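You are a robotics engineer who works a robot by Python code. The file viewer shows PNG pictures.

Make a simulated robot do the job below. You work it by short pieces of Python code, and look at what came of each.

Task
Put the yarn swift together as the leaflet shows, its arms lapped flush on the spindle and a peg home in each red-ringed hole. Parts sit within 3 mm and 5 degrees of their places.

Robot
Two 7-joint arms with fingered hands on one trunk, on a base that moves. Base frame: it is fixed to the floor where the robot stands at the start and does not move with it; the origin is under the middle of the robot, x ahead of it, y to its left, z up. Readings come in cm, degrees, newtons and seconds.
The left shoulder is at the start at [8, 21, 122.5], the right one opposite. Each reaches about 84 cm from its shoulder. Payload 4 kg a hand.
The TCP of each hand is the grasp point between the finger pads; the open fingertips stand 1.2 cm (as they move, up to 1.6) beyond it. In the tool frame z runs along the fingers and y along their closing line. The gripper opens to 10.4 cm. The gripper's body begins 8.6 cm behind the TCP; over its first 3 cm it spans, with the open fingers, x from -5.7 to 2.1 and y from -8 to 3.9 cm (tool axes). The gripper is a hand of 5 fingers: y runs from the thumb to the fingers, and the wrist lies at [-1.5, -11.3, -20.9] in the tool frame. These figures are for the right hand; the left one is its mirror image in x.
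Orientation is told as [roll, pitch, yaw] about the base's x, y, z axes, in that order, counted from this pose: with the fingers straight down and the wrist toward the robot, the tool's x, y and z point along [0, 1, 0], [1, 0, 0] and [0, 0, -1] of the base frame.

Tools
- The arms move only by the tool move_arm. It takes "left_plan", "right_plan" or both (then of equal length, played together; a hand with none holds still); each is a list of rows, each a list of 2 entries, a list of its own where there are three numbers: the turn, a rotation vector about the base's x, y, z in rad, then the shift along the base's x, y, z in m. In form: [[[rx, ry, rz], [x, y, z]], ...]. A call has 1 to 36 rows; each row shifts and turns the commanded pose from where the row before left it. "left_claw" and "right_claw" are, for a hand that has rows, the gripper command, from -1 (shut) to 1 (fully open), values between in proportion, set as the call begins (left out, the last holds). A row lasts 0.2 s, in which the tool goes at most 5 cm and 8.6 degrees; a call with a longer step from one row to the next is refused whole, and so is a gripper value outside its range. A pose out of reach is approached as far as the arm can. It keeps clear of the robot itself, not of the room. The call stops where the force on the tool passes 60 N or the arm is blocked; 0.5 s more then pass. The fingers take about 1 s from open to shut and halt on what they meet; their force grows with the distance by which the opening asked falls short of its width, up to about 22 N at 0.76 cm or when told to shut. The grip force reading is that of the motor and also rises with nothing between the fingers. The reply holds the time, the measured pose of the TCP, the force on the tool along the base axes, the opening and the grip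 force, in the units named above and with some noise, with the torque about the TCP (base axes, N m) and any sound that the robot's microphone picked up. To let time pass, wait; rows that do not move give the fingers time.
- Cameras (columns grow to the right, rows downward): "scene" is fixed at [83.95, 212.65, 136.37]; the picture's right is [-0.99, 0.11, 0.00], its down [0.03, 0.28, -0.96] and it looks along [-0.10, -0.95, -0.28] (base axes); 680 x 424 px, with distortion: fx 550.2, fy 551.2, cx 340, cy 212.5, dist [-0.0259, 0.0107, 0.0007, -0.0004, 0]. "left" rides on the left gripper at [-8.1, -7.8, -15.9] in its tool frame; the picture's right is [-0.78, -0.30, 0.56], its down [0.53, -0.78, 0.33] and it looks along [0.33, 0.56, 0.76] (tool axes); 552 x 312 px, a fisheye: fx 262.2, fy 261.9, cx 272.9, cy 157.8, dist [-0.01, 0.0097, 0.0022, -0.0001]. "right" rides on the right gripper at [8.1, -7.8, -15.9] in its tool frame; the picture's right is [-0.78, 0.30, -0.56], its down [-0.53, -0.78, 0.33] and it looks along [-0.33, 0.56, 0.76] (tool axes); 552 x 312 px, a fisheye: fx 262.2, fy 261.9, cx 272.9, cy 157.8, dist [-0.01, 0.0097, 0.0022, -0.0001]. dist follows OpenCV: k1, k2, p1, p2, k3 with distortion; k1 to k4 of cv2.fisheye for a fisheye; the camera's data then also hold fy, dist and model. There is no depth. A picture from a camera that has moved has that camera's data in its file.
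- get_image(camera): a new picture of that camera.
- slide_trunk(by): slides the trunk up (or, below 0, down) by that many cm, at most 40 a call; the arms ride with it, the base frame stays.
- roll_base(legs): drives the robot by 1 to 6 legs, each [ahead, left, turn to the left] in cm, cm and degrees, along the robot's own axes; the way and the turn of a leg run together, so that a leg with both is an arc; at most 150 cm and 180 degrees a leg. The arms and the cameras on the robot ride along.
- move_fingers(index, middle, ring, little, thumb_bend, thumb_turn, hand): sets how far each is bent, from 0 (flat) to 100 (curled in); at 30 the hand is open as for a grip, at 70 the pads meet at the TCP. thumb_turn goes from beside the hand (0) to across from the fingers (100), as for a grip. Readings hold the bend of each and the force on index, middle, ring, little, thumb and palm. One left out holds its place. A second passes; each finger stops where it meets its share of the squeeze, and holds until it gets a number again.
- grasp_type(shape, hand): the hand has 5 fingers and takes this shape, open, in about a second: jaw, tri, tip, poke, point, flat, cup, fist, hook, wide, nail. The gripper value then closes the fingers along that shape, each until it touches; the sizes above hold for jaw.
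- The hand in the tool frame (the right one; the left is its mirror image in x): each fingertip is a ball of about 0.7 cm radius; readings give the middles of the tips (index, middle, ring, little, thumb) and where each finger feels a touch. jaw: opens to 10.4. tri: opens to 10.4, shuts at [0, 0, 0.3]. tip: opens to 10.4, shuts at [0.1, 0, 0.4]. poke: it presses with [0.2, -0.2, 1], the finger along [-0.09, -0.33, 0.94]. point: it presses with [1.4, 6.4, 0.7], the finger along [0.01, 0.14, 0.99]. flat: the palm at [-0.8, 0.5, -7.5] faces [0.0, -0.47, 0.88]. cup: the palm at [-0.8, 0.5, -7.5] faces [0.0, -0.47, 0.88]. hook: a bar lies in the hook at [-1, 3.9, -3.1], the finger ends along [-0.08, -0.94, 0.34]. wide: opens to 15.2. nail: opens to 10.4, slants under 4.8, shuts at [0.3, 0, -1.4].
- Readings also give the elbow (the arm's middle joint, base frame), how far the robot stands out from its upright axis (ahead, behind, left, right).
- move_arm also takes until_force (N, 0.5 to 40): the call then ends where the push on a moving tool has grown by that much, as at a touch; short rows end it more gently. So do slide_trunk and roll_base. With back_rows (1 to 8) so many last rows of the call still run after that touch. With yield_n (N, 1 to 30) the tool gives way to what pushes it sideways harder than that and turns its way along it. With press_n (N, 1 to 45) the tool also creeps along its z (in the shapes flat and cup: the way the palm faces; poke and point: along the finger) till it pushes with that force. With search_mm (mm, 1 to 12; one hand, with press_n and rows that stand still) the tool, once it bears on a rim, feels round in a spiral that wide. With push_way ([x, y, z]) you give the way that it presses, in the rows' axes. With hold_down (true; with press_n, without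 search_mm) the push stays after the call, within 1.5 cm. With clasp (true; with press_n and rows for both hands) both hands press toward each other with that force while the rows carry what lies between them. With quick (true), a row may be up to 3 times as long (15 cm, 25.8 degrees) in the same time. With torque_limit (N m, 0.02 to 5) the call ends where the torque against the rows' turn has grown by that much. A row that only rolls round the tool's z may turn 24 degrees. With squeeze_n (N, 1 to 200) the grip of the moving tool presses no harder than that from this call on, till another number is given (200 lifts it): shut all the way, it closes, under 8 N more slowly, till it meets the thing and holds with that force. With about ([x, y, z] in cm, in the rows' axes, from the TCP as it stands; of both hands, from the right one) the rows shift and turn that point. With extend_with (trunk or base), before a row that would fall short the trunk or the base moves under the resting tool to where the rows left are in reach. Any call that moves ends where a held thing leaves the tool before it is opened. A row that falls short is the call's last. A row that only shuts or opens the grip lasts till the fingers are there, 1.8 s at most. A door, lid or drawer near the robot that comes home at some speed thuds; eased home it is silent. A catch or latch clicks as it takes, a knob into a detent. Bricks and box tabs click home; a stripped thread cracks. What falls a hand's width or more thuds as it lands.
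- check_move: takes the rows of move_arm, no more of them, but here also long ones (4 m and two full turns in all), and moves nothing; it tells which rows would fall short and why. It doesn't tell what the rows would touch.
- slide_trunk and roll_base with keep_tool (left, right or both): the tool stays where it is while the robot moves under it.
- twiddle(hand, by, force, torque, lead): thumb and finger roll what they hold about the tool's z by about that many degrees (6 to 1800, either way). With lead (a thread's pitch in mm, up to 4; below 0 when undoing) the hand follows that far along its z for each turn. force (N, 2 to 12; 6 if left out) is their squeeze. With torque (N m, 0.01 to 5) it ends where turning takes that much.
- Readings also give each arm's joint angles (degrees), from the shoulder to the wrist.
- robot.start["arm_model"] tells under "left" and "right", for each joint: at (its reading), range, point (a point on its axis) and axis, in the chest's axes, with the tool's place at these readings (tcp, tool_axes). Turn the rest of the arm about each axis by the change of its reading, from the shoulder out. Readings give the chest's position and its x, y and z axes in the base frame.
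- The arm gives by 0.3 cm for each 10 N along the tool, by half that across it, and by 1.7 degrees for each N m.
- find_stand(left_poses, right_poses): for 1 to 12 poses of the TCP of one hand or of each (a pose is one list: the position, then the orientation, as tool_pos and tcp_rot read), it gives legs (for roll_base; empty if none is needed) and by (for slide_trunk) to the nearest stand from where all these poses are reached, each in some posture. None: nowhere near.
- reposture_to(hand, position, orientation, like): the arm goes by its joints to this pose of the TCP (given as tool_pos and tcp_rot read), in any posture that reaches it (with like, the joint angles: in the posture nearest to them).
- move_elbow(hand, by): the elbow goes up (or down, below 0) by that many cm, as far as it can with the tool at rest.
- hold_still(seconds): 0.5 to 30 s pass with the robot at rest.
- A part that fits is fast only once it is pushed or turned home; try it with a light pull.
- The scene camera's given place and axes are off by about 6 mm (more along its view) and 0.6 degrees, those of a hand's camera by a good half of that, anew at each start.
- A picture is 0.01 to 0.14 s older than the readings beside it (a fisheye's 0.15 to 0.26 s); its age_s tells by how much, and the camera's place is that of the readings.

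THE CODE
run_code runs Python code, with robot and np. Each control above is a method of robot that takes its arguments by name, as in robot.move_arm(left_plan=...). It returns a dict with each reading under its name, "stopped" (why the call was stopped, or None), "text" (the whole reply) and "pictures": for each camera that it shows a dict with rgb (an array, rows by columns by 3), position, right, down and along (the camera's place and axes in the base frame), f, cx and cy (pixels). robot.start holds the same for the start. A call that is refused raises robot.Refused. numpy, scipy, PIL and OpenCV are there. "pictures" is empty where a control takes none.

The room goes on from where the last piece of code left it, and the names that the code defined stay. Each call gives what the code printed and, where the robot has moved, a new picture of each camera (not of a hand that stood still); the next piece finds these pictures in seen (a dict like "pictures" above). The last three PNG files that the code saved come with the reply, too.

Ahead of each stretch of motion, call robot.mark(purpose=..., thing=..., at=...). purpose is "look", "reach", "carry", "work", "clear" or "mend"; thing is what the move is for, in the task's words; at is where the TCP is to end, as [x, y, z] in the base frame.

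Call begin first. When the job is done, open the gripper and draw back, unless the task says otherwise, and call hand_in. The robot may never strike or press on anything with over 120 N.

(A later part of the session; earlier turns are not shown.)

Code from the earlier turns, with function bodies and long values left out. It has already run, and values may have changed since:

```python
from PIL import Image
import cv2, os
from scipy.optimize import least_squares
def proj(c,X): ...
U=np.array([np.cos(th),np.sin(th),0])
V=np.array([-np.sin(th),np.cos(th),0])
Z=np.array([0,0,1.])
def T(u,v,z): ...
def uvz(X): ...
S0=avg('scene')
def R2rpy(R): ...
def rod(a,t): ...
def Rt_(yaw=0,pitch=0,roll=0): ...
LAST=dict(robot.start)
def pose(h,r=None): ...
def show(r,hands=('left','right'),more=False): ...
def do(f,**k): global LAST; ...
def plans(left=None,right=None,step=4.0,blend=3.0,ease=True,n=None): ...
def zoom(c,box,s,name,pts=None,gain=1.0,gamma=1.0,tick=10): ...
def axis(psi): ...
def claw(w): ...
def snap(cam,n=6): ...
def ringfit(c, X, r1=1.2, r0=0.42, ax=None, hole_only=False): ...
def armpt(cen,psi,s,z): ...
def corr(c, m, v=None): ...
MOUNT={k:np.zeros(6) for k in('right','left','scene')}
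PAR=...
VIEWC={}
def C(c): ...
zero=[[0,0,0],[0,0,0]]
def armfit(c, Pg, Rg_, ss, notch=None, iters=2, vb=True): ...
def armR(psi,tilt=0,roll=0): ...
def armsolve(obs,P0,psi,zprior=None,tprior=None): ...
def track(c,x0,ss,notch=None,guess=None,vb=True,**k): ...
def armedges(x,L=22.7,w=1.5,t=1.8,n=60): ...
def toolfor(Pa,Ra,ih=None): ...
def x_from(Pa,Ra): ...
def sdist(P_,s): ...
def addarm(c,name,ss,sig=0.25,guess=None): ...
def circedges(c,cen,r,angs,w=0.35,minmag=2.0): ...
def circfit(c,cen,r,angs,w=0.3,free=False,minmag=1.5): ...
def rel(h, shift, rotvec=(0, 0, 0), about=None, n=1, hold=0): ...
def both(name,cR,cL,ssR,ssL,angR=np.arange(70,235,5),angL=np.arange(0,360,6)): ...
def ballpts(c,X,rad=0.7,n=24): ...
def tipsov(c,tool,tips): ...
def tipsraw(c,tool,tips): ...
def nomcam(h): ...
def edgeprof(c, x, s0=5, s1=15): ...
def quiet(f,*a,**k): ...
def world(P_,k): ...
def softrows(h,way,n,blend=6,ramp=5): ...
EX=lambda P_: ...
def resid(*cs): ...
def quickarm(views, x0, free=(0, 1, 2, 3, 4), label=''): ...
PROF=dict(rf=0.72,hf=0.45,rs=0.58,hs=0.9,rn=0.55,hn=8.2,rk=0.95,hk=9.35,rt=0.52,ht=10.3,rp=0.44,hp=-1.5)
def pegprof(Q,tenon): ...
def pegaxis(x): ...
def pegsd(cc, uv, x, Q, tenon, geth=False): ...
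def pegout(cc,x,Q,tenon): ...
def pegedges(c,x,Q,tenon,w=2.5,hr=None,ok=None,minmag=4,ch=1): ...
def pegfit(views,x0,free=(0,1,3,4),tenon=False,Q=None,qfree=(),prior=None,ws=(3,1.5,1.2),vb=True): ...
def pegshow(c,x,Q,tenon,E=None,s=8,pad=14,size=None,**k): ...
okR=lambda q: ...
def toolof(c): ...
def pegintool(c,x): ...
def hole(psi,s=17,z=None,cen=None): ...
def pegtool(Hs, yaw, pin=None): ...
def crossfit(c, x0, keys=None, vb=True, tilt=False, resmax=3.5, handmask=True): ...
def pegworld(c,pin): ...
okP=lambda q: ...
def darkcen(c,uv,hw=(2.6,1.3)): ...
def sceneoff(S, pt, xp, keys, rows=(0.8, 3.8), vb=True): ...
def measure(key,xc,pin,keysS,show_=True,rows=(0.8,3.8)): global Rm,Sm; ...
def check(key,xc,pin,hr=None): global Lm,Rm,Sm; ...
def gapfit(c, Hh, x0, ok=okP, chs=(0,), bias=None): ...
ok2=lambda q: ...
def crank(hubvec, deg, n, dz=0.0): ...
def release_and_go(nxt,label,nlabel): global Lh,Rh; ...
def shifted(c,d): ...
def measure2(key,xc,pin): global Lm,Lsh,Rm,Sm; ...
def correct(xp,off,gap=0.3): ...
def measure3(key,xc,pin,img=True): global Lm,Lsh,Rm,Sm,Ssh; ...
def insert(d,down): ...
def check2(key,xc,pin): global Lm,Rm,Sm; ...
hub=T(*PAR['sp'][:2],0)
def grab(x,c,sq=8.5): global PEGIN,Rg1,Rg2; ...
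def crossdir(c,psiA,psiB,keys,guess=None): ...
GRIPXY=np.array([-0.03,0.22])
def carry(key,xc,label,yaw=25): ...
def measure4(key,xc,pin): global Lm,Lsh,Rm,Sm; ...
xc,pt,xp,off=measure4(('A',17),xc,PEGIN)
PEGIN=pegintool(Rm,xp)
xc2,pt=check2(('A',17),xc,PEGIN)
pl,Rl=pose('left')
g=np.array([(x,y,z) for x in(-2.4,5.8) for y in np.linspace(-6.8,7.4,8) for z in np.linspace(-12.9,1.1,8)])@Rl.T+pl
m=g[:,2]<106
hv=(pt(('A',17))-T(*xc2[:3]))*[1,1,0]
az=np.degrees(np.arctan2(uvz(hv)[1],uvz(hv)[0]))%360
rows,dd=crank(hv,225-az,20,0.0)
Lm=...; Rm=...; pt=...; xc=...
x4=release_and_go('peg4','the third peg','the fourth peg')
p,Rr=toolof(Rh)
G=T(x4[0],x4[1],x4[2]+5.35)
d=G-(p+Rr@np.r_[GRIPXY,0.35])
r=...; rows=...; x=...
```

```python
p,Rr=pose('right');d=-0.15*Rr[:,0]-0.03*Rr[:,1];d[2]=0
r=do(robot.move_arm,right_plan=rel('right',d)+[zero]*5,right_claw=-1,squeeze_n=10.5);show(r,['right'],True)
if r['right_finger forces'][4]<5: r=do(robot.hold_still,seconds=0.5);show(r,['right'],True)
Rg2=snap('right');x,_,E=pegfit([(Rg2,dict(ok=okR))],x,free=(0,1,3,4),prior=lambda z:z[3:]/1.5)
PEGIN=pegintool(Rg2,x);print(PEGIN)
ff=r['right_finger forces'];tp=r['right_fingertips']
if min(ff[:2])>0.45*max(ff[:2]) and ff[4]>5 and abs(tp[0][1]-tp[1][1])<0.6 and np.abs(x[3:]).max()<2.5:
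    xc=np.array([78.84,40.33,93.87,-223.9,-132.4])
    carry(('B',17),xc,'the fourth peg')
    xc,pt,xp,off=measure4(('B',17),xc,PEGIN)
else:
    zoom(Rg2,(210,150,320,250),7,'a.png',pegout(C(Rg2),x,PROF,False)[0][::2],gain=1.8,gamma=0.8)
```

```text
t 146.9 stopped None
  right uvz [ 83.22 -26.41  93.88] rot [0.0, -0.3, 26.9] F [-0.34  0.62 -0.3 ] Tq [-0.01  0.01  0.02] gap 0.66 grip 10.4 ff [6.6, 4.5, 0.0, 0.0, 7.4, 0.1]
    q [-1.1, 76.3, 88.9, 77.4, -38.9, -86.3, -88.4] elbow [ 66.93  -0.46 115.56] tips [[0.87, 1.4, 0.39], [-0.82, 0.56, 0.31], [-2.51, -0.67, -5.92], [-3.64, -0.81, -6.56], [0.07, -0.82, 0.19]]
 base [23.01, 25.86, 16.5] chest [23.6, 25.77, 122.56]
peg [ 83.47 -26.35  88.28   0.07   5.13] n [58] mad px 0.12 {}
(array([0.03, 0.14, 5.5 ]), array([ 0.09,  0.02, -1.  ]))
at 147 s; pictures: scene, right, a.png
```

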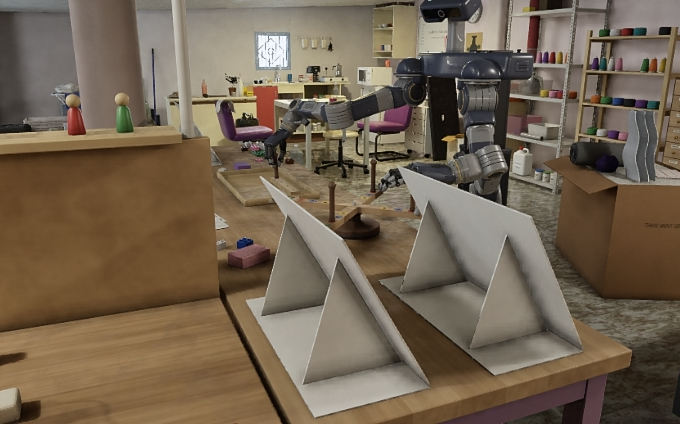

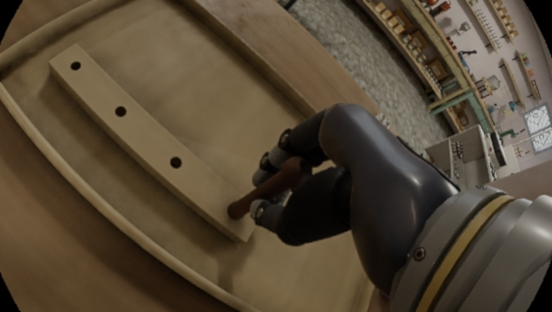

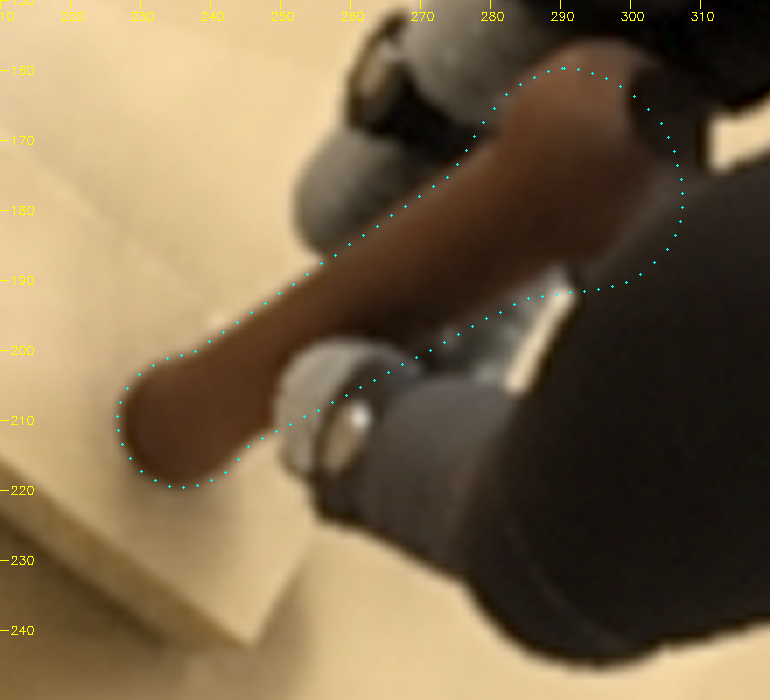

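```python
robot.mark(purpose='mend',thing='the fourth peg, gripped off centre',at=list(pose('right')[0].round(1)))
p,Rr=pose('right');d=0.09*Rr[:,0]-0.04*Rr[:,1];d[2]=0
r=do(robot.move_arm,right_plan=[zero]+rel('right',d)+[zero],right_claw=claw(2.2));show(r,['right'],True)
Rg1=snap('right');x,_,E=pegfit([(Rg1,dict(ok=okR))],[83.45,-26.3,88.28,0,0],free=(0,1,3,4),prior=lambda z:z[3:]/1.0)
s,a=pegintool(Rg1,x);g_=(s+a*(0.35-s[2])/a[2])[:2];print('peg at grip height',g_)
e=g_-[-0.06,0.2];d=e[0]*Rr[:,0]+e[1]*Rr[:,1];d[2]=0;print(e)
r=do(robot.move_arm,right_plan=(rel('right',d) if np.linalg.norm(d)>0.06 else [zero])+[zero]*5,right_claw=-1,squeeze_n=10.5);show(r,['right'],True)
Rg2=snap('right');x,_,E=pegfit([(Rg2,dict(ok=okR))],x,free=(0,1,3,4),prior=lambda z:z[3:]/1.5)
PEGIN=pegintool(Rg2,x);print(PEGIN)
zoom(Rg2,(210,150,320,250),7,'a.png',pegout(C(Rg2),x,PROF,False)[0][::2],gain=1.8,gamma=0.8);
```

```text
t 148.4 stopped None
  right uvz [ 83.17 -26.34  94.03] rot [0.0, -0.3, 26.9] F [-0.16  0.15  0.8 ] Tq [ 0.01 -0.   -0.06] gap 2.02 grip 0.0 ff [0.0, 0.0, 0.0, 0.0, 0.0, 0.0]
    q [-1.4, 76.3, 88.8, 77.8, -38.9, -86.5, -88.5] elbow [ 66.45  -0.18 115.26] tips [[0.79, 1.73, 0.42], [-0.92, 1.77, 0.33], [-2.51, -0.74, -5.58], [-3.6, -0.85, -6.28], [0.05, -1.88, 0.25]]
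 base [23.01, 25.86, 16.5] chest [23.59, 25.78, 122.56]
peg [ 83.52 -26.33  88.28  -0.26  -0.03] n [67] mad px 0.09 {}
peg at grip height [-0.08  0.2 ]
[-0.02  0.  ]
t 152.2 stopped None
  right uvz [ 83.18 -26.34  94.03] rot [0.0, -0.3, 26.9] F [-0.02 -0.41  1.1 ] Tq [-0.03 -0.    0.04] gap 0.16 grip 7.5 ff [3.2, 6.7, 0.1, 0.0, 8.2, 0.0]
    q [-1.4, 76.3, 88.8, 77.8, -38.9, -86.5, -88.5] elbow [ 66.45  -0.18 115.26] tips [[0.91, 0.89, 0.34], [-0.9, 1.25, 0.47], [-2.61, -0.71, -6.21], [-3.57, -0.69, -6.73], [0.04, -0.89, 0.35]]
 base [23.01, 25.86, 16.5] chest [23.59, 25.77, 122.56]
peg [ 83.57 -26.26  88.28  -0.08   0.11] n [58] mad px 0.12 {}
(array([-0.01,  0.25,  5.6 ]), array([ 0.,  0., -1.]))
at 152 s; pictures: scene, right, a.png
```

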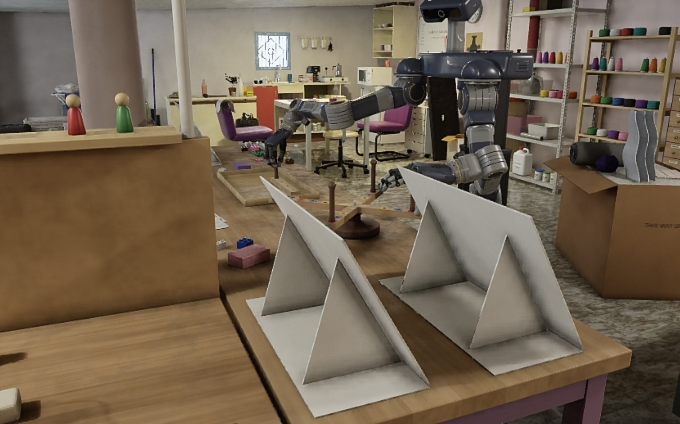

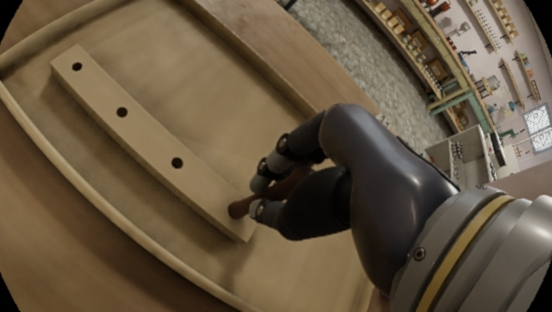

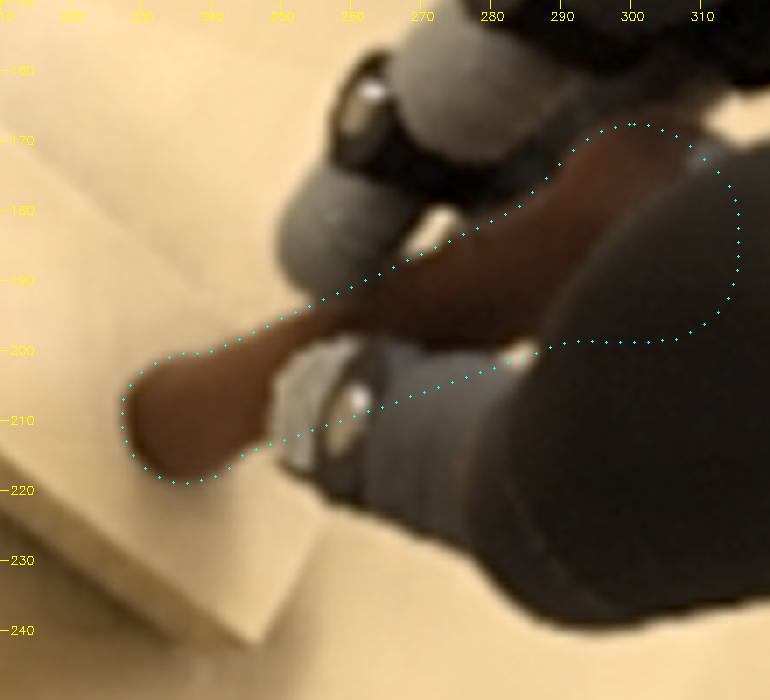

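```python
xc=np.array([78.84,40.33,93.87,-223.9,-132.4])
carry(('B',17),xc,'the fourth peg')
xc,pt,xp,off=measure4(('B',17),xc,PEGIN)
```

```text
max step 3.4758370244513728 1.1929062253118852
t 156.9 stopped None
  right uvz [ 91.57  28.9  101.61] rot [-0.1, 0.1, 41.2] F [-0.38  0.84 -0.3 ] Tq [0.01 0.01 0.02] gap 0.15 grip 7.2 ff [5.0, 8.5, 0.1, 0.0, 8.8, 0.0]
    q [-57.8, 81.9, 75.4, 57.1, -60.6, -63.3, -24.5] elbow [ 51.75  23.09 118.12] tips [[0.8, 0.78, 0.38], [-0.9, 1.25, 0.47], [-2.52, -0.42, -6.55], [-3.65, -0.52, -6.96], [-0.01, -0.85, 0.41]]
 base [23.01, 25.86, 16.5] chest [23.47, 25.91, 122.96]
cross [  79.01   40.23   93.96 -223.79 -132.51   -0.02   -0.01] n ['A-9', 'A-13', 'B13', 'B9'] rms 0.03
left residuals [[13.    0.34 -0.53]]
right only: off [-0.19 -0.22 -0.52] [ 0.15 -0.1 ]
peg [91.57 29.04 96.09  3.47 -1.1 ] n [48, 68] mad px 0.14 {}
both: off [ 0.02 -0.28 -0.64]
at 157 s; pictures: scene, right, a.png
```

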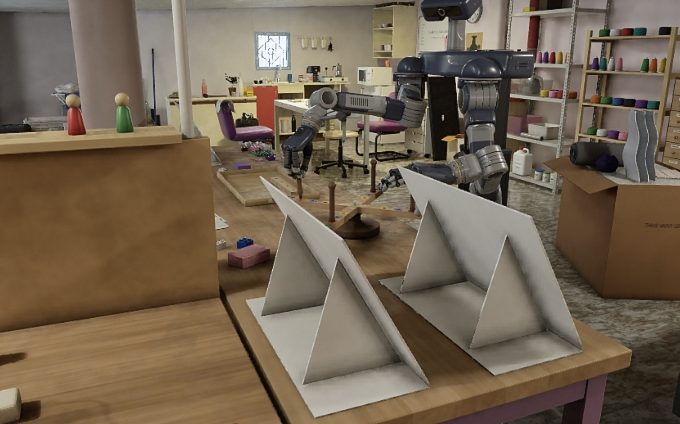

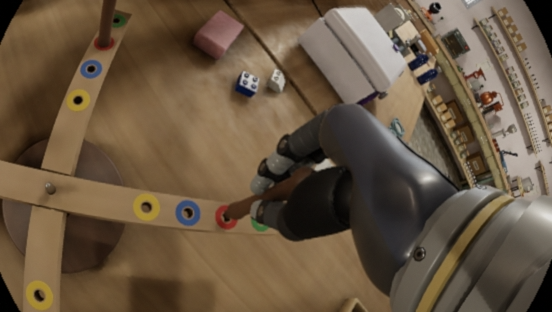

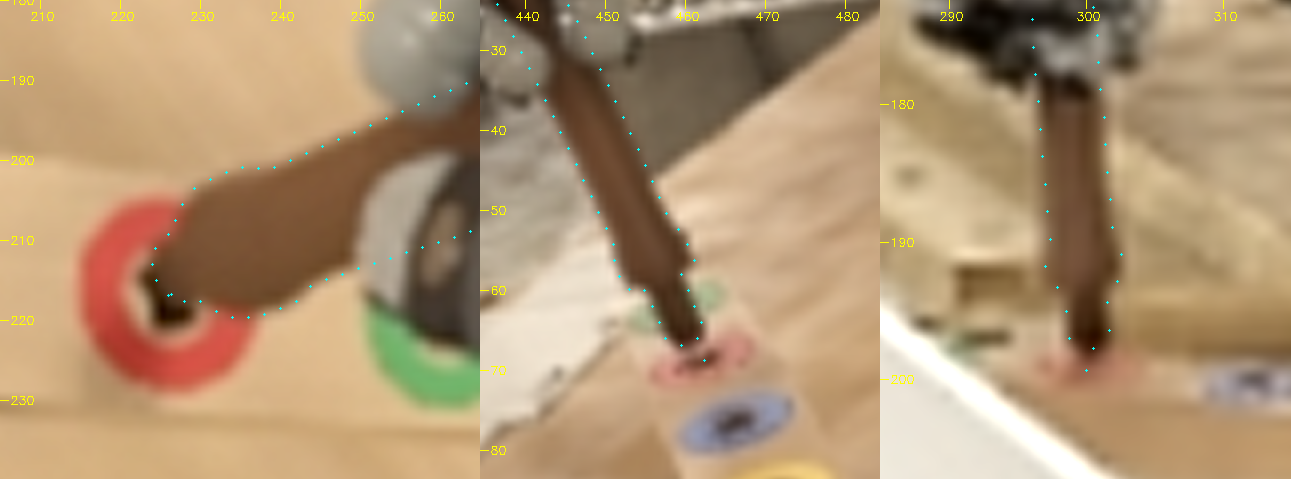

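```python
PEGIN=pegintool(Rm,xp);xq=xp.copy();tip=T(*xp[:3])+pegaxis(xp)*PROF['hp'];p,_=toolof(Rm);pm,_=pose('right')
rv=np.cross(pegaxis([0,0,0,2.8,-0.9]),Z)
r=do(robot.move_arm,right_plan=rel('right',T(-0.04,-0.24,-0.25),rv,tip+(pm-p),2)+[zero]*2);show(r,['right'],True)
xc,pt,xp,off=measure4(('B',17),xc,PEGIN)
```

```text
t 158.1 stopped None
  right uvz [ 91.09  28.74 101.39] rot [-2.1, -2.0, 41.2] F [-0.07 -0.6   0.  ] Tq [-0.02  0.01  0.02] gap 0.15 grip 7.2 ff [5.0, 8.5, 0.1, 0.1, 8.8, 0.0]
    q [-60.7, 80.0, 75.0, 61.2, -59.5, -61.3, -26.1] elbow [ 50.42  23.67 117.57] tips [[0.8, 0.78, 0.38], [-0.9, 1.25, 0.47], [-2.52, -0.42, -6.55], [-3.65, -0.52, -6.96], [-0.01, -0.85, 0.41]]
 base [23.01, 25.86, 16.5] chest [23.46, 25.91, 122.96]
cross [  78.83   40.25   93.94 -223.69 -132.39   -0.18   -0.11] n ['A9', 'A-9', 'A-13', 'B13', 'B9'] rms 0.06
left residuals [[13.   -0.34 -0.84]]
right only: off [ 0.08  0.04 -0.4 ] [ 0.61 -0.23]
peg [91.31 28.77 95.82  0.8  -0.3 ] n [46, 67] mad px 0.1 {}
both: off [ 0.05  0.05 -0.41]
at 158 s; pictures: scene, right, a.png
```

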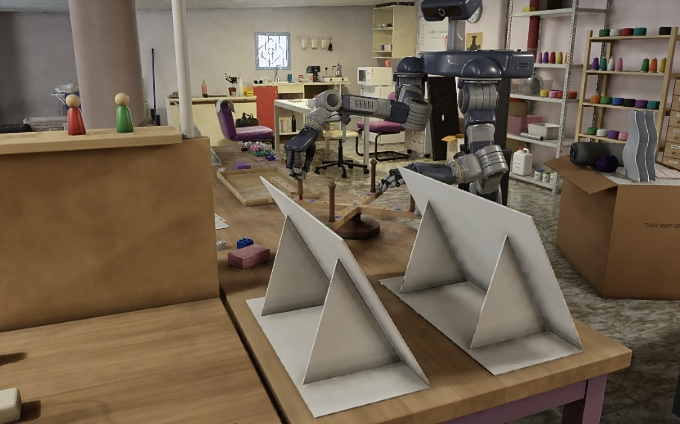

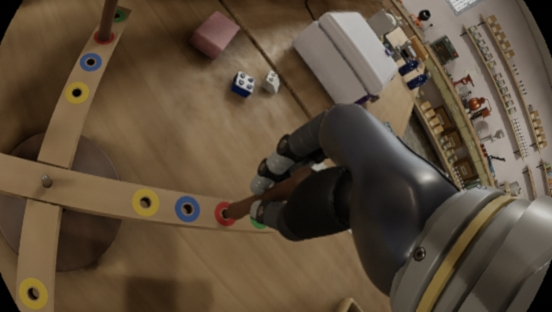

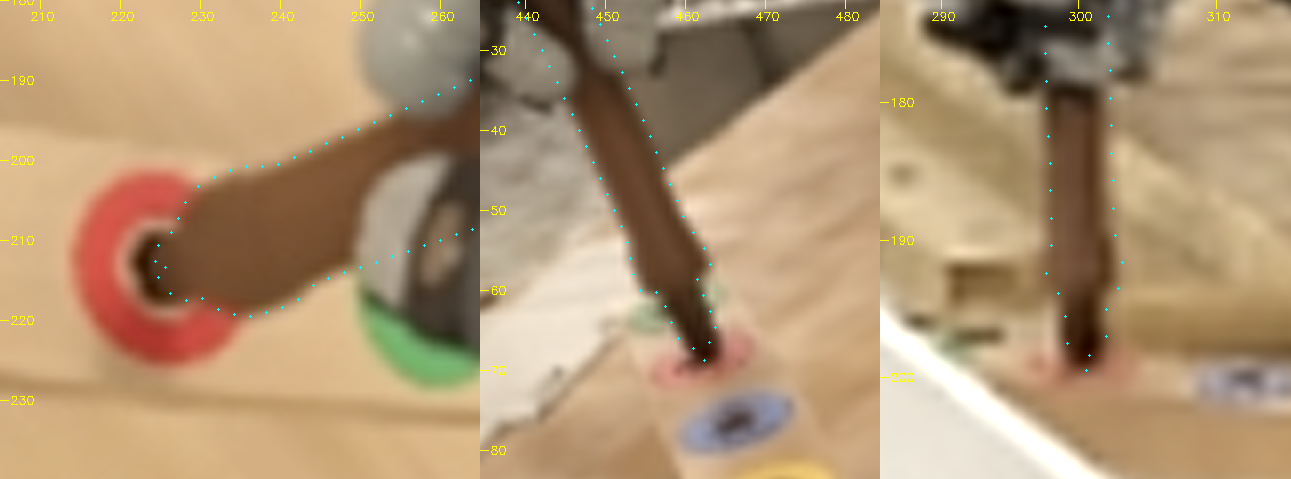

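```python
PEGIN=pegintool(Rm,xp)
robot.mark(purpose='carry',thing='the fourth peg, into its red-ringed hole',at=list((pose('right')[0]+[0,0,-2.05]).round(1)))
r=do(robot.move_arm,right_plan=rel('right',T(0.04,0.05,-0.2))+rel('right',[0,0,-1.85],n=8)+[zero],until_force=2.2);show(r,['right'],True)
xc2,pt=check2(('B',17),xc,PEGIN)
```

```text
t 160.2 stopped None
  right uvz [91.16 28.78 99.4 ] rot [-2.1, -2.2, 41.1] F [-0.36  0.21  1.4 ] Tq [ 0.01 -0.03 -0.03] gap 0.2 grip 7.4 ff [4.1, 9.3, 0.0, 0.0, 9.0, 0.0]
    q [-60.9, 79.4, 77.3, 60.8, -59.8, -58.9, -26.7] elbow [ 50.16  23.76 116.69] tips [[0.82, 0.8, 0.36], [-0.9, 1.25, 0.47], [-2.52, -0.42, -6.55], [-3.65, -0.52, -6.96], [-0.14, -0.94, 0.43]]
 base [23.01, 25.86, 16.5] chest [23.54, 25.93, 122.43]
cross [  78.85   40.28   93.85 -223.76 -132.19    0.06   -0.37] n ['A-9', 'A-13', 'B13', 'B9'] rms 0.01
cross [  79.12   40.02   93.81 -223.01 -132.52   -0.73    0.55] n ['A-9', 'A-13', 'B13'] rms 0.01
hole [91.4  28.9  93.74] shoulder by hand [91.39 28.94 93.83  0.74 -0.26]
gap -0.03 +- 0.05 lean [0.65 0.18] edge bias -0.23 n 68 mad 0.14
at 160 s; pictures: scene, right, a.png
```

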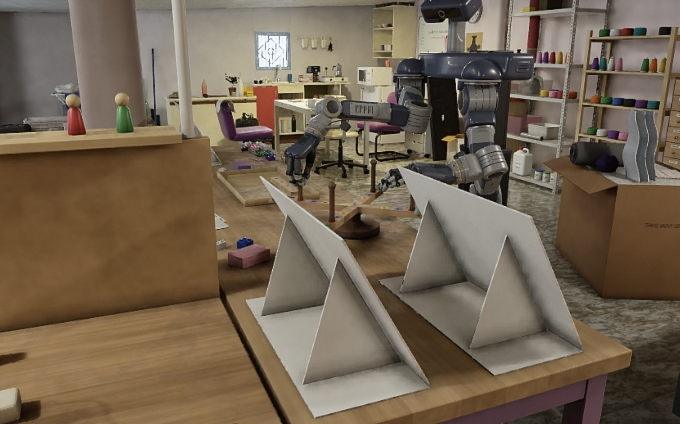

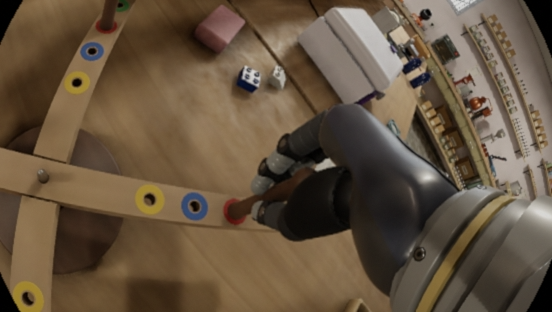

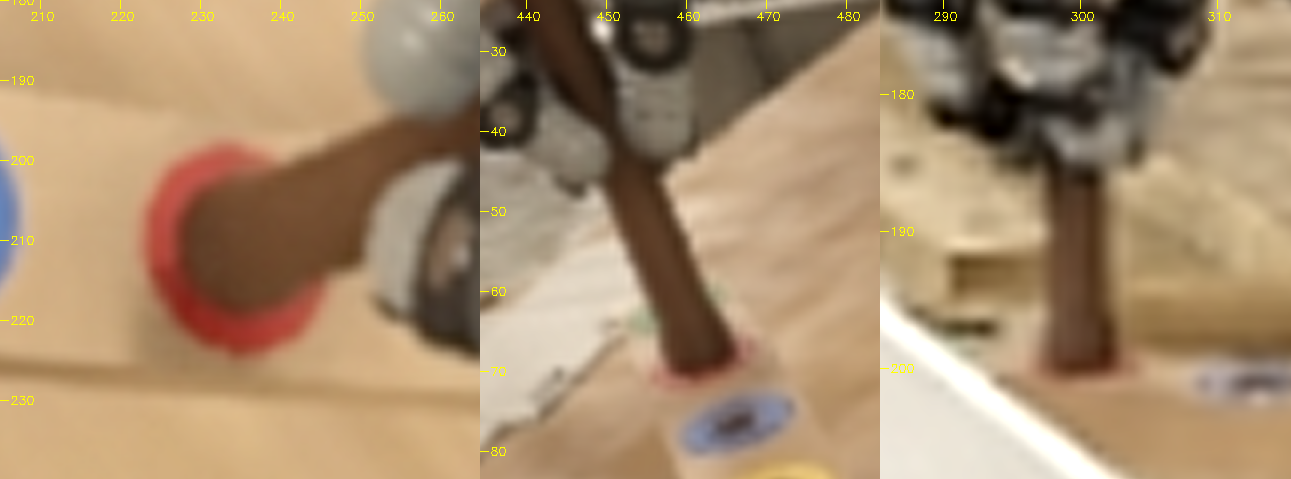

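```python
p,Rr=pose('right');pl,Rl=pose('left')
fin=(T(76,8,111),Rt_(25));finL=(T(69,66,107),Rt_(-22,-28,-6))
robot.mark(purpose='clear',thing='the finished yarn swift',at=list(fin[0].round(1)))
r=do(robot.move_arm,right_plan=[zero],right_claw=claw(4.6));show(r,['right'],True)
Lf0=snap('left',8);Rf0=snap('right')
if max(r['right_finger forces'])<1.0 and r['right_finger_gap']>3.2:
    rw=[(p+[0,0,9],Rr),(p+T(-3,-7,11.5),Rr),fin];lw=[finL]
    pp=plans(left=lw,right=rw,step=4.0,blend=2.2);c_=robot.check_move(**pp);print(c_['text'])
    if 'every row is in reach' in c_['text']:
        r=do(robot.move_arm,left_plan=pp['left_plan']+[zero]*2,right_plan=pp['right_plan']+[zero]*2);show(r,more=True)
        Rf=snap('right',8);Lf=snap('left',8);Sf=snap('scene',6)
        zoom(Lf0,(290,0,552,300),4,'a.png',gain=1.15);zoom(Sf,(275,145,440,250),8,'b.png',gain=1.15)
```

```text
t 161.9 stopped None
  right uvz [91.15 28.79 99.37] rot [-2.1, -2.2, 41.1] F [ 0.04 -0.22  0.2 ] Tq [-0.01 -0.05 -0.03] gap 4.58 grip 0.0 ff [0.1, 0.0, 0.1, 0.0, 0.0, 0.1]
    q [-60.9, 79.4, 77.3, 60.8, -59.8, -58.9, -26.7] elbow [ 50.16  23.76 116.69] tips [[0.92, 3.03, 0.44], [-0.91, 2.99, 0.36], [-2.47, -0.67, -5.64], [-3.55, -0.79, -6.23], [-0.05, -3.1, 0.3]]
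 base [23.01, 25.86, 16.5] chest [23.55, 25.93, 122.42]
every row is in reach
left fingertips at the last pose, as now bent (base frame): [[52.7, 81.7, 109.6], [53.1, 83.4, 109.4], [53.2, 85.1, 109.6], [52.3, 86.9, 111.0], [42.4, 83.3, 104.1]]
right fingertips at the last pose, as now bent (base frame): [[72.1, 31.8, 110.6], [73.3, 30.4, 110.6], [71.6, 26.8, 116.6], [72.3, 25.9, 117.2], [68.2, 27.1, 110.7]]
t 165.3 stopped None
  left uvz [ 69.23  65.97 107.18] rot [-5.8, -28.0, -5.5] F [-0.16  0.15 -0.5 ] Tq [-0.02  0.01 -0.02] gap 10.36 grip 0.1 ff [0.0, 0.1, 0.0, 0.1, 0.1, 0.1]
    q [78.2, 42.8, -13.4, 88.4, 81.1, -104.0, -46.8] elbow [41.27 57.56 99.14] tips [[-0.63, 5.86, 0.28], [1.05, 5.9, 0.4], [2.83, 6.0, 0.0], [4.33, 5.67, -1.94], [0.03, -5.87, 0.18]]
  right uvz [ 75.85   7.89 110.9 ] rot [-0.2, -0.3, 41.8] F [-0.16  0.15  0.  ] Tq [-0.02 -0.03  0.01] gap 4.57 grip 0.0 ff [0.0, 0.0, 0.1, 0.0, 0.1, 0.0]
    q [-64.4, 93.4, 70.7, 112.6, -64.7, -94.4, -68.8] elbow [ 48.63  24.93 124.19] tips [[0.92, 3.03, 0.44], [-0.91, 2.99, 0.36], [-2.47, -0.67, -5.64], [-3.55, -0.79, -6.23], [-0.05, -3.1, 0.3]]
 base [23.01, 25.86, 16.5] chest [23.48, 25.96, 122.61]
at 165 s; pictures: scene, right, left, a.png, b.png
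```

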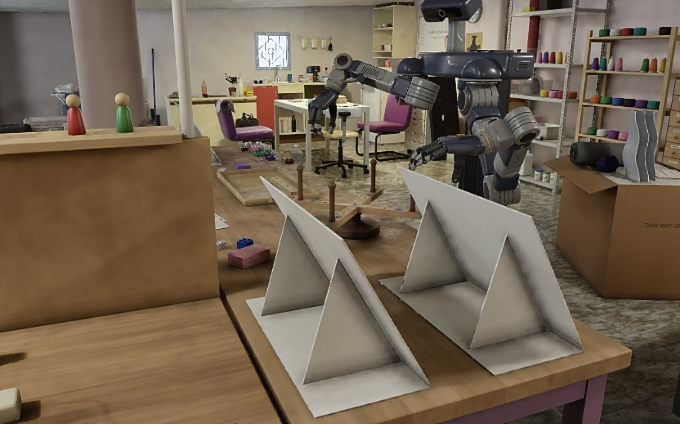

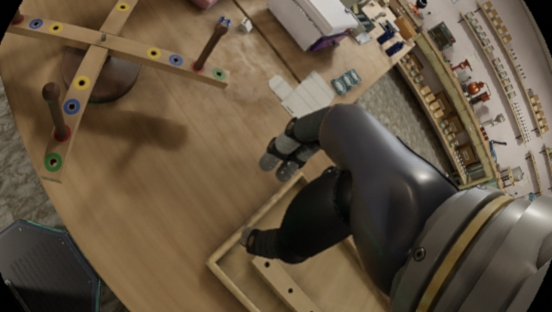

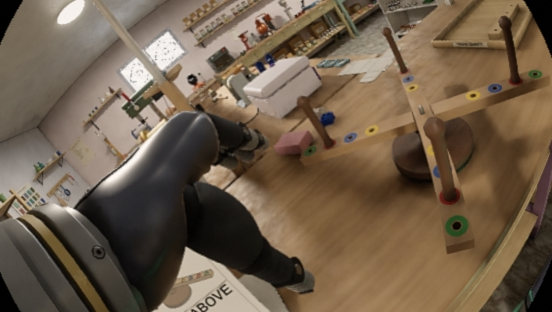

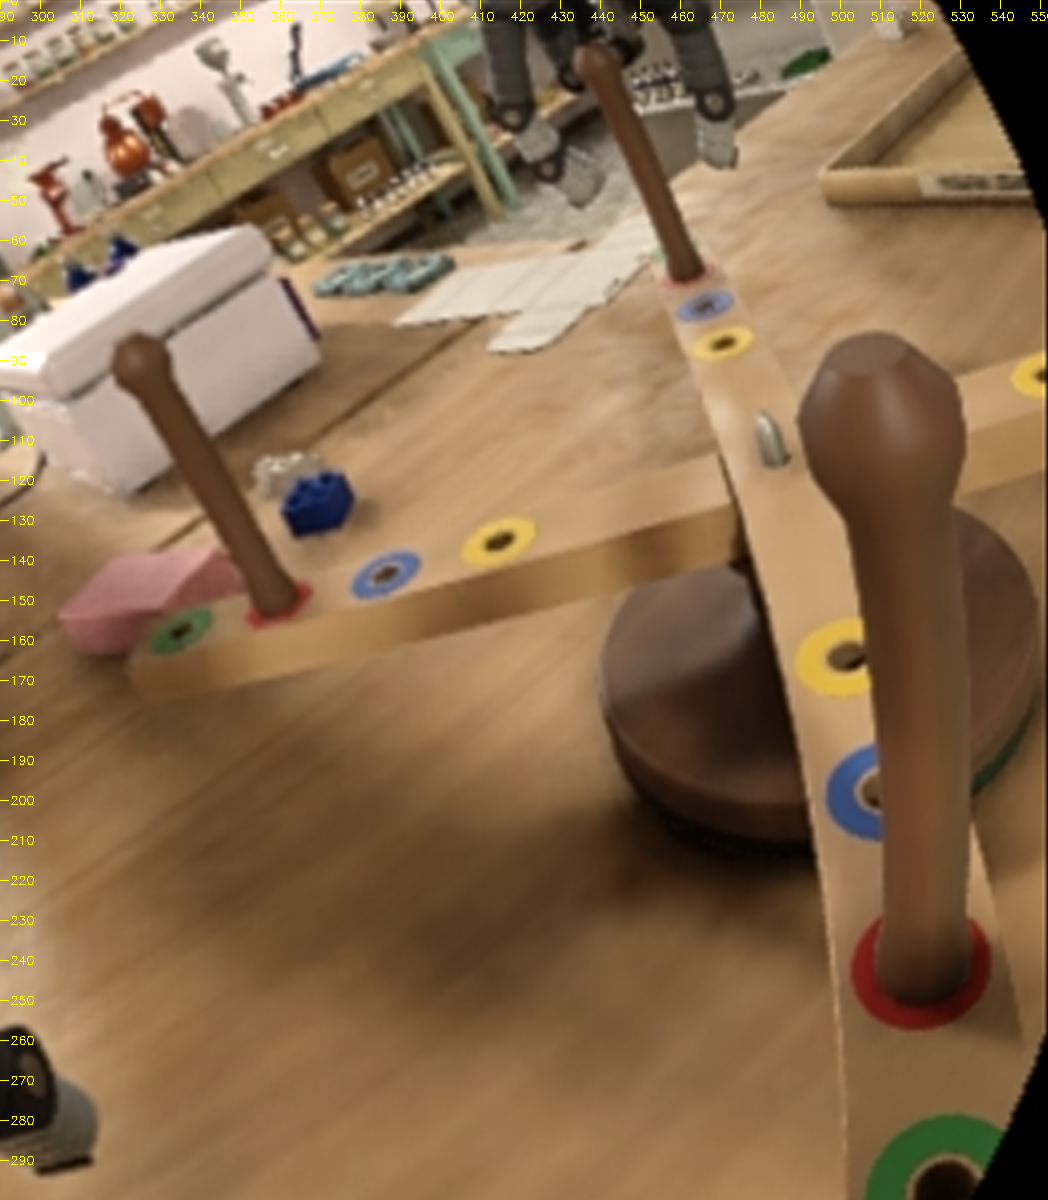

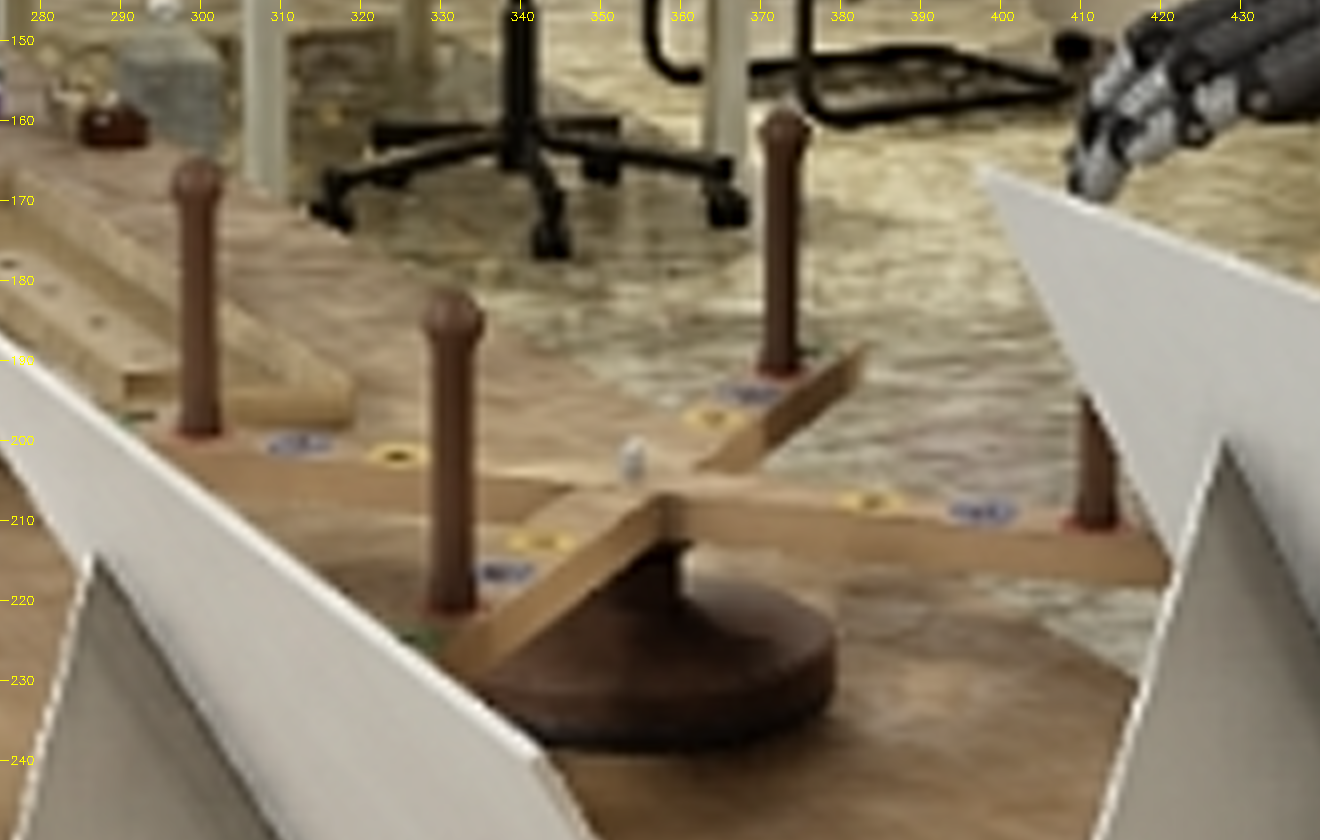

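```python
def crossobs(c,x):
    cc=C(c);obs=[]
    for a in 'AB':
        for s in(21,13,9,-9,-13,-21):
            X0=armpt(x[:2],x[3 if a=='A' else 4],sdist(PAR,s),x[2]);uv0=proj(cc,X0+1.3*np.array([U,-U,V,-V]))
            if uv0.min()<1 or uv0[:,0].max()>550 or uv0[:,1].max()>310 or np.hypot(*(uv0-[273,158]).T).max()>292: continue
            uv,X,rr,res=ringfit(cc,X0)
            if res<3 and 1.1<rr<1.32 and np.linalg.norm(X-X0)<0.6: obs.append((a,s,uv))
    return obs
x0=np.array([78.85,40.28,93.87,-223.7,-132.3]);views=[Rf,Lf,Lf0,Rf0];OB=[crossobs(c,x0) for c in views];print([[(a,s) for a,s,_ in o] for o in OB])
def P_(y,a,s): return T(y[0],y[1],y[2] if a=='A' else y[5])+armR(y[3 if a=='A' else 4],y[6 if a=='A' else 7])[:,0]*sdist(PAR,s)
def f(y):
    out=[]
    for i,(c,o) in enumerate(zip(views,OB)):
        dv=y[8+6*i:14+6*i];cc=corr(c,MOUNT[c['cam']],dv);out+=[(proj(cc,P_(y,a,s))-uv)/0.15 for a,s,uv in o]+[dv/0.1]
    return np.concatenate(out)
o=least_squares(f,np.r_[x0,93.87,0,0,np.zeros(24)],loss='soft_l1');y=o.x;sd=np.sqrt(np.diag(np.linalg.inv(o.jac.T@o.jac)))
print('hub',y[:2],'top A %.2f B %.2f'%(y[2],y[5]),'angle %.2f'%(y[4]-y[3]),'tilts',y[6:8],'rms',(0.15*np.sqrt(np.mean(o.fun**2))).round(2))
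for i,c in enumerate(views): VIEWC[id(c)]=y[8+6*i:14+6*i]
tiles=[]
for key,vs in [(('A',-17),[Lf,Lf0]),(('B',-17),[Lf,Lf0]),(('A',17),[Lf,Rf]),(('B',17),[Lf,Rf])]:
    Hh=uvz(P_(y,*key));x,_,E=pegfit([(c,dict(ch=0)) for c in vs]+[(Sf,{})]*0,np.r_[Hh,0,0],free=(0,1,2,3,4),prior=lambda z:np.r_[(z[:2]-Hh[:2])/0.06,z[3:]/3],ws=(2,1.3,1.2),vb=False)
    print(key,'offset',x[:3]-Hh,'lean',x[3:],[len(e) for _,e in E])
    tiles.append(np.vstack([cv2.resize(pegshow(c,np.r_[Hh,0,0],PROF,False,pad=8),(350,350),interpolation=cv2.INTER_LANCZOS4) for c in vs]))
Image.fromarray(np.hstack(tiles)).save('a.png')
d=np.abs(Sf['rgb'].astype(int)-S0['rgb'].astype(int)).max(2);Image.fromarray(np.clip(d*4,0,255).astype(np.uint8)).resize((1360,848)).save('b.png')
```

```text
[[('A', 21), ('A', 13), ('A', 9), ('A', -9), ('B', 21), ('B', 13), ('B', 9), ('B', -9), ('B', -13)], [('A', 21), ('A', 13), ('A', 9), ('A', -9), ('A', -13), ('A', -21), ('B', 13), ('B', -21)], [('A', -9), ('A', -13), ('B', 13)], [('A', -9), ('A', -13), ('B', 13), ('B', 9)]]
hub [78.93 40.19] top A 93.91 B 93.93 angle 91.26 tilts [-0.23  0.13] rms 0.07
('A', -17) offset [ 0.01 -0.02 -0.06] lean [-0.95  0.09] [98, 151]
('B', -17) offset [-0.09  0.01  0.09] lean [-0.62  0.53] [146, 257]
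('A', 17) offset [ 0.    0.06 -0.01] lean [ 0.06 -0.59] [148, 121]
('B', 17) offset [ 0.03  0.04 -0.01] lean [-0.21 -0.13] [100, 97]
at 165 s; pictures: a.png, b.png
```

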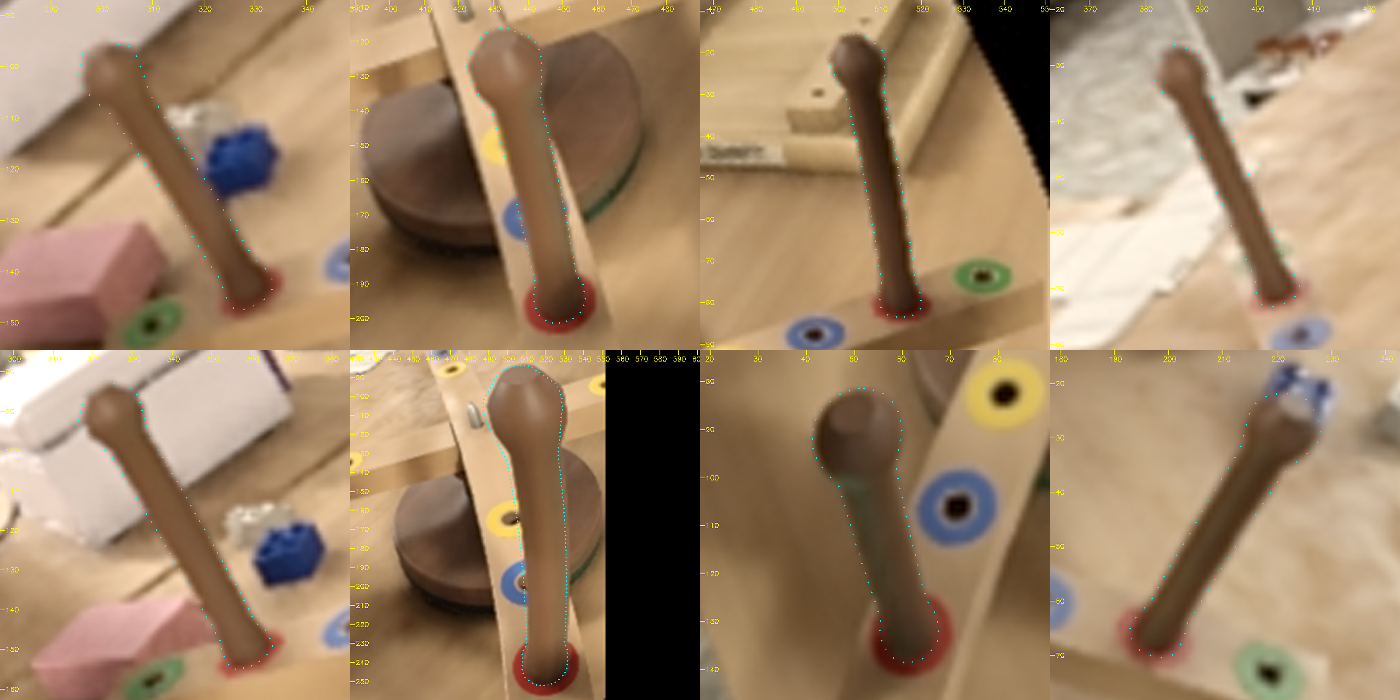

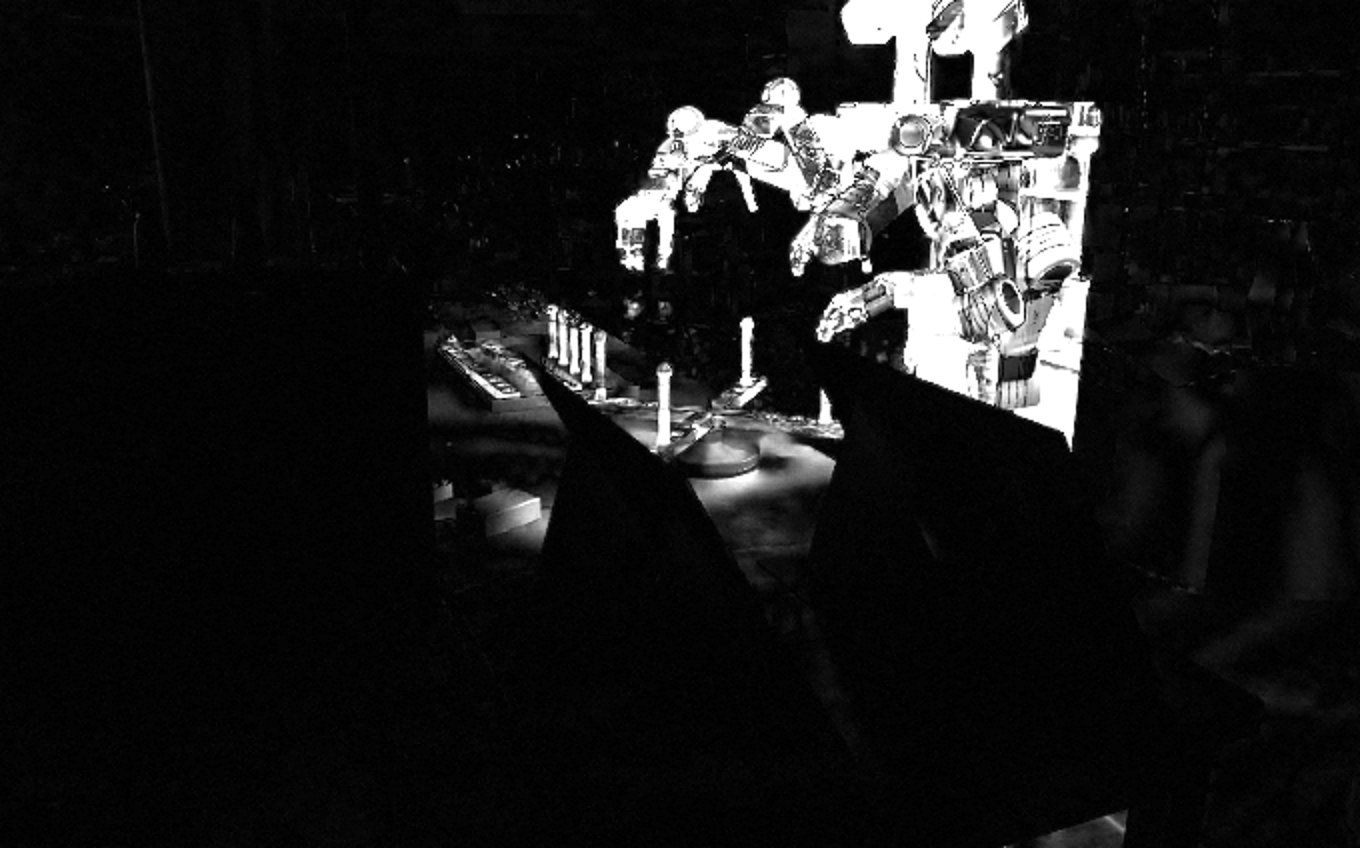

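```python
psiB=y[4];ax_=T(*axis(psiB));E_=T(y[0],y[1],93.6)+21.6*ax_
Rn=Rt_(psiB+180);Rn=rod(Rn[:,1],np.radians(8))@Rn
if (Rn[:,2]@ax_)>0: Rn=rod(Rt_(psiB+180)[:,1],np.radians(-8))@Rt_(psiB+180)
tg=E_-0.25*Rn[:,1];print(uvz(tg),R2rpy(Rn),'tool z along arm',Rn[:,2]@ax_)
knob=P_(y,'B',17)+[0,0,9.6];print('knob in tool',Rn.T@(knob-tg))
way=[(tg+2.5*ax_+[0,0,13],Rn),(tg+0.6*ax_+[0,0,4],Rn),(tg,Rn)]
rows=softrows('right',way,14,blend=4,ramp=4)+[zero]*2;c_=robot.check_move(right_plan=rows);print(c_['text'])
if 'every row is in reach' in c_['text']:
    robot.mark(purpose='reach',thing='the upper arm, to set it square in the lap',at=list(tg.round(1)))
    r=do(robot.move_arm,right_plan=rows);show(r,['right'],True)
    def square():
        global Rm,Lm,Sm
        Rm=snap('right',8);Lm=snap('left',8);vs=[Rm,Lm];OB=[crossobs(c,y[:5]) for c in vs]
        def f(z):
            out=[]
            for i,(c,o) in enumerate(zip(vs,OB)):
                dv=z[8+6*i:14+6*i];cc=corr(c,MOUNT[c['cam']],dv);out+=[(proj(cc,P_(z,a,s))-uv)/0.15 for a,s,uv in o]+[dv/0.1]
            return np.r_[np.concatenate(out),(z[2]-z[5])/0.05,z[6:8]/0.3]
        o=least_squares(f,np.r_[y[:8],np.zeros(12)],loss='soft_l1');z=o.x
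        print('psiA %.2f psiB %.2f angle %.2f'%(z[3],z[4],z[4]-z[3]),'hub',z[:3],[len(q) for q in OB],'rms',(0.15*np.sqrt(np.mean(o.fun**2))).round(2))
        VIEWC[id(Rm)]=z[8:14];p,Rr=toolof(Rm);sh=C(Rm)['position']-corr(Rm,MOUNT['right'])['position']
        for t in LAST['right_fingertips'][:2]+LAST['right_fingertips'][4:]:
            q=p+sh+Rr@np.array(t)-T(z[0],z[1],z[5]);print('  tip in arm frame',(armR(z[4]).T@q).round(2))
        return z
    z=square();zoom(Rm,(160,120,330,270),6,'a.png',gain=1.4,gamma=0.85)
```

```text
[94.71 25.45 93.6 ] [ 8.    0.   64.12] tool z along arm -0.13917310096006544
knob in tool [ 6.    0.25 -9.23]
max step 3.7766322510667543 3.396112232840916
every row is in reach
right fingertips at the last pose, as now bent (base frame): [[84.0, 54.4, 93.4], [85.6, 53.6, 93.2], [86.2, 49.3, 98.9], [87.2, 48.7, 99.3], [82.2, 48.5, 93.4]]
t 169.2 stopped None
  right uvz [94.78 25.41 93.62] rot [8.0, 0.3, 64.0] F [ 0.02  0.41 -0.2 ] Tq [-0.01  0.    0.02] gap 4.57 grip 0.1 ff [0.1, 0.1, 0.1, 0.0, 0.2, 0.0]
    q [-36.5, 80.0, 88.0, 36.7, -47.6, -65.7, -54.9] elbow [ 60.29  15.95 117.52] tips [[0.92, 3.03, 0.44], [-0.91, 2.99, 0.36], [-2.47, -0.67, -5.64], [-3.55, -0.79, -6.23], [-0.05, -3.1, 0.3]]
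 base [23.01, 25.86, 16.5] chest [23.5, 25.96, 122.86]
psiA -223.75 psiB -132.41 angle 91.34 hub [78.87 40.23 93.92] [3, 8] rms 0.08
  tip in arm frame [20.63  2.71 -0.72]
  tip in arm frame [22.46  2.66 -0.9 ]
  tip in arm frame [21.6  -3.42 -0.69]
at 169 s; pictures: scene, right, a.png
```

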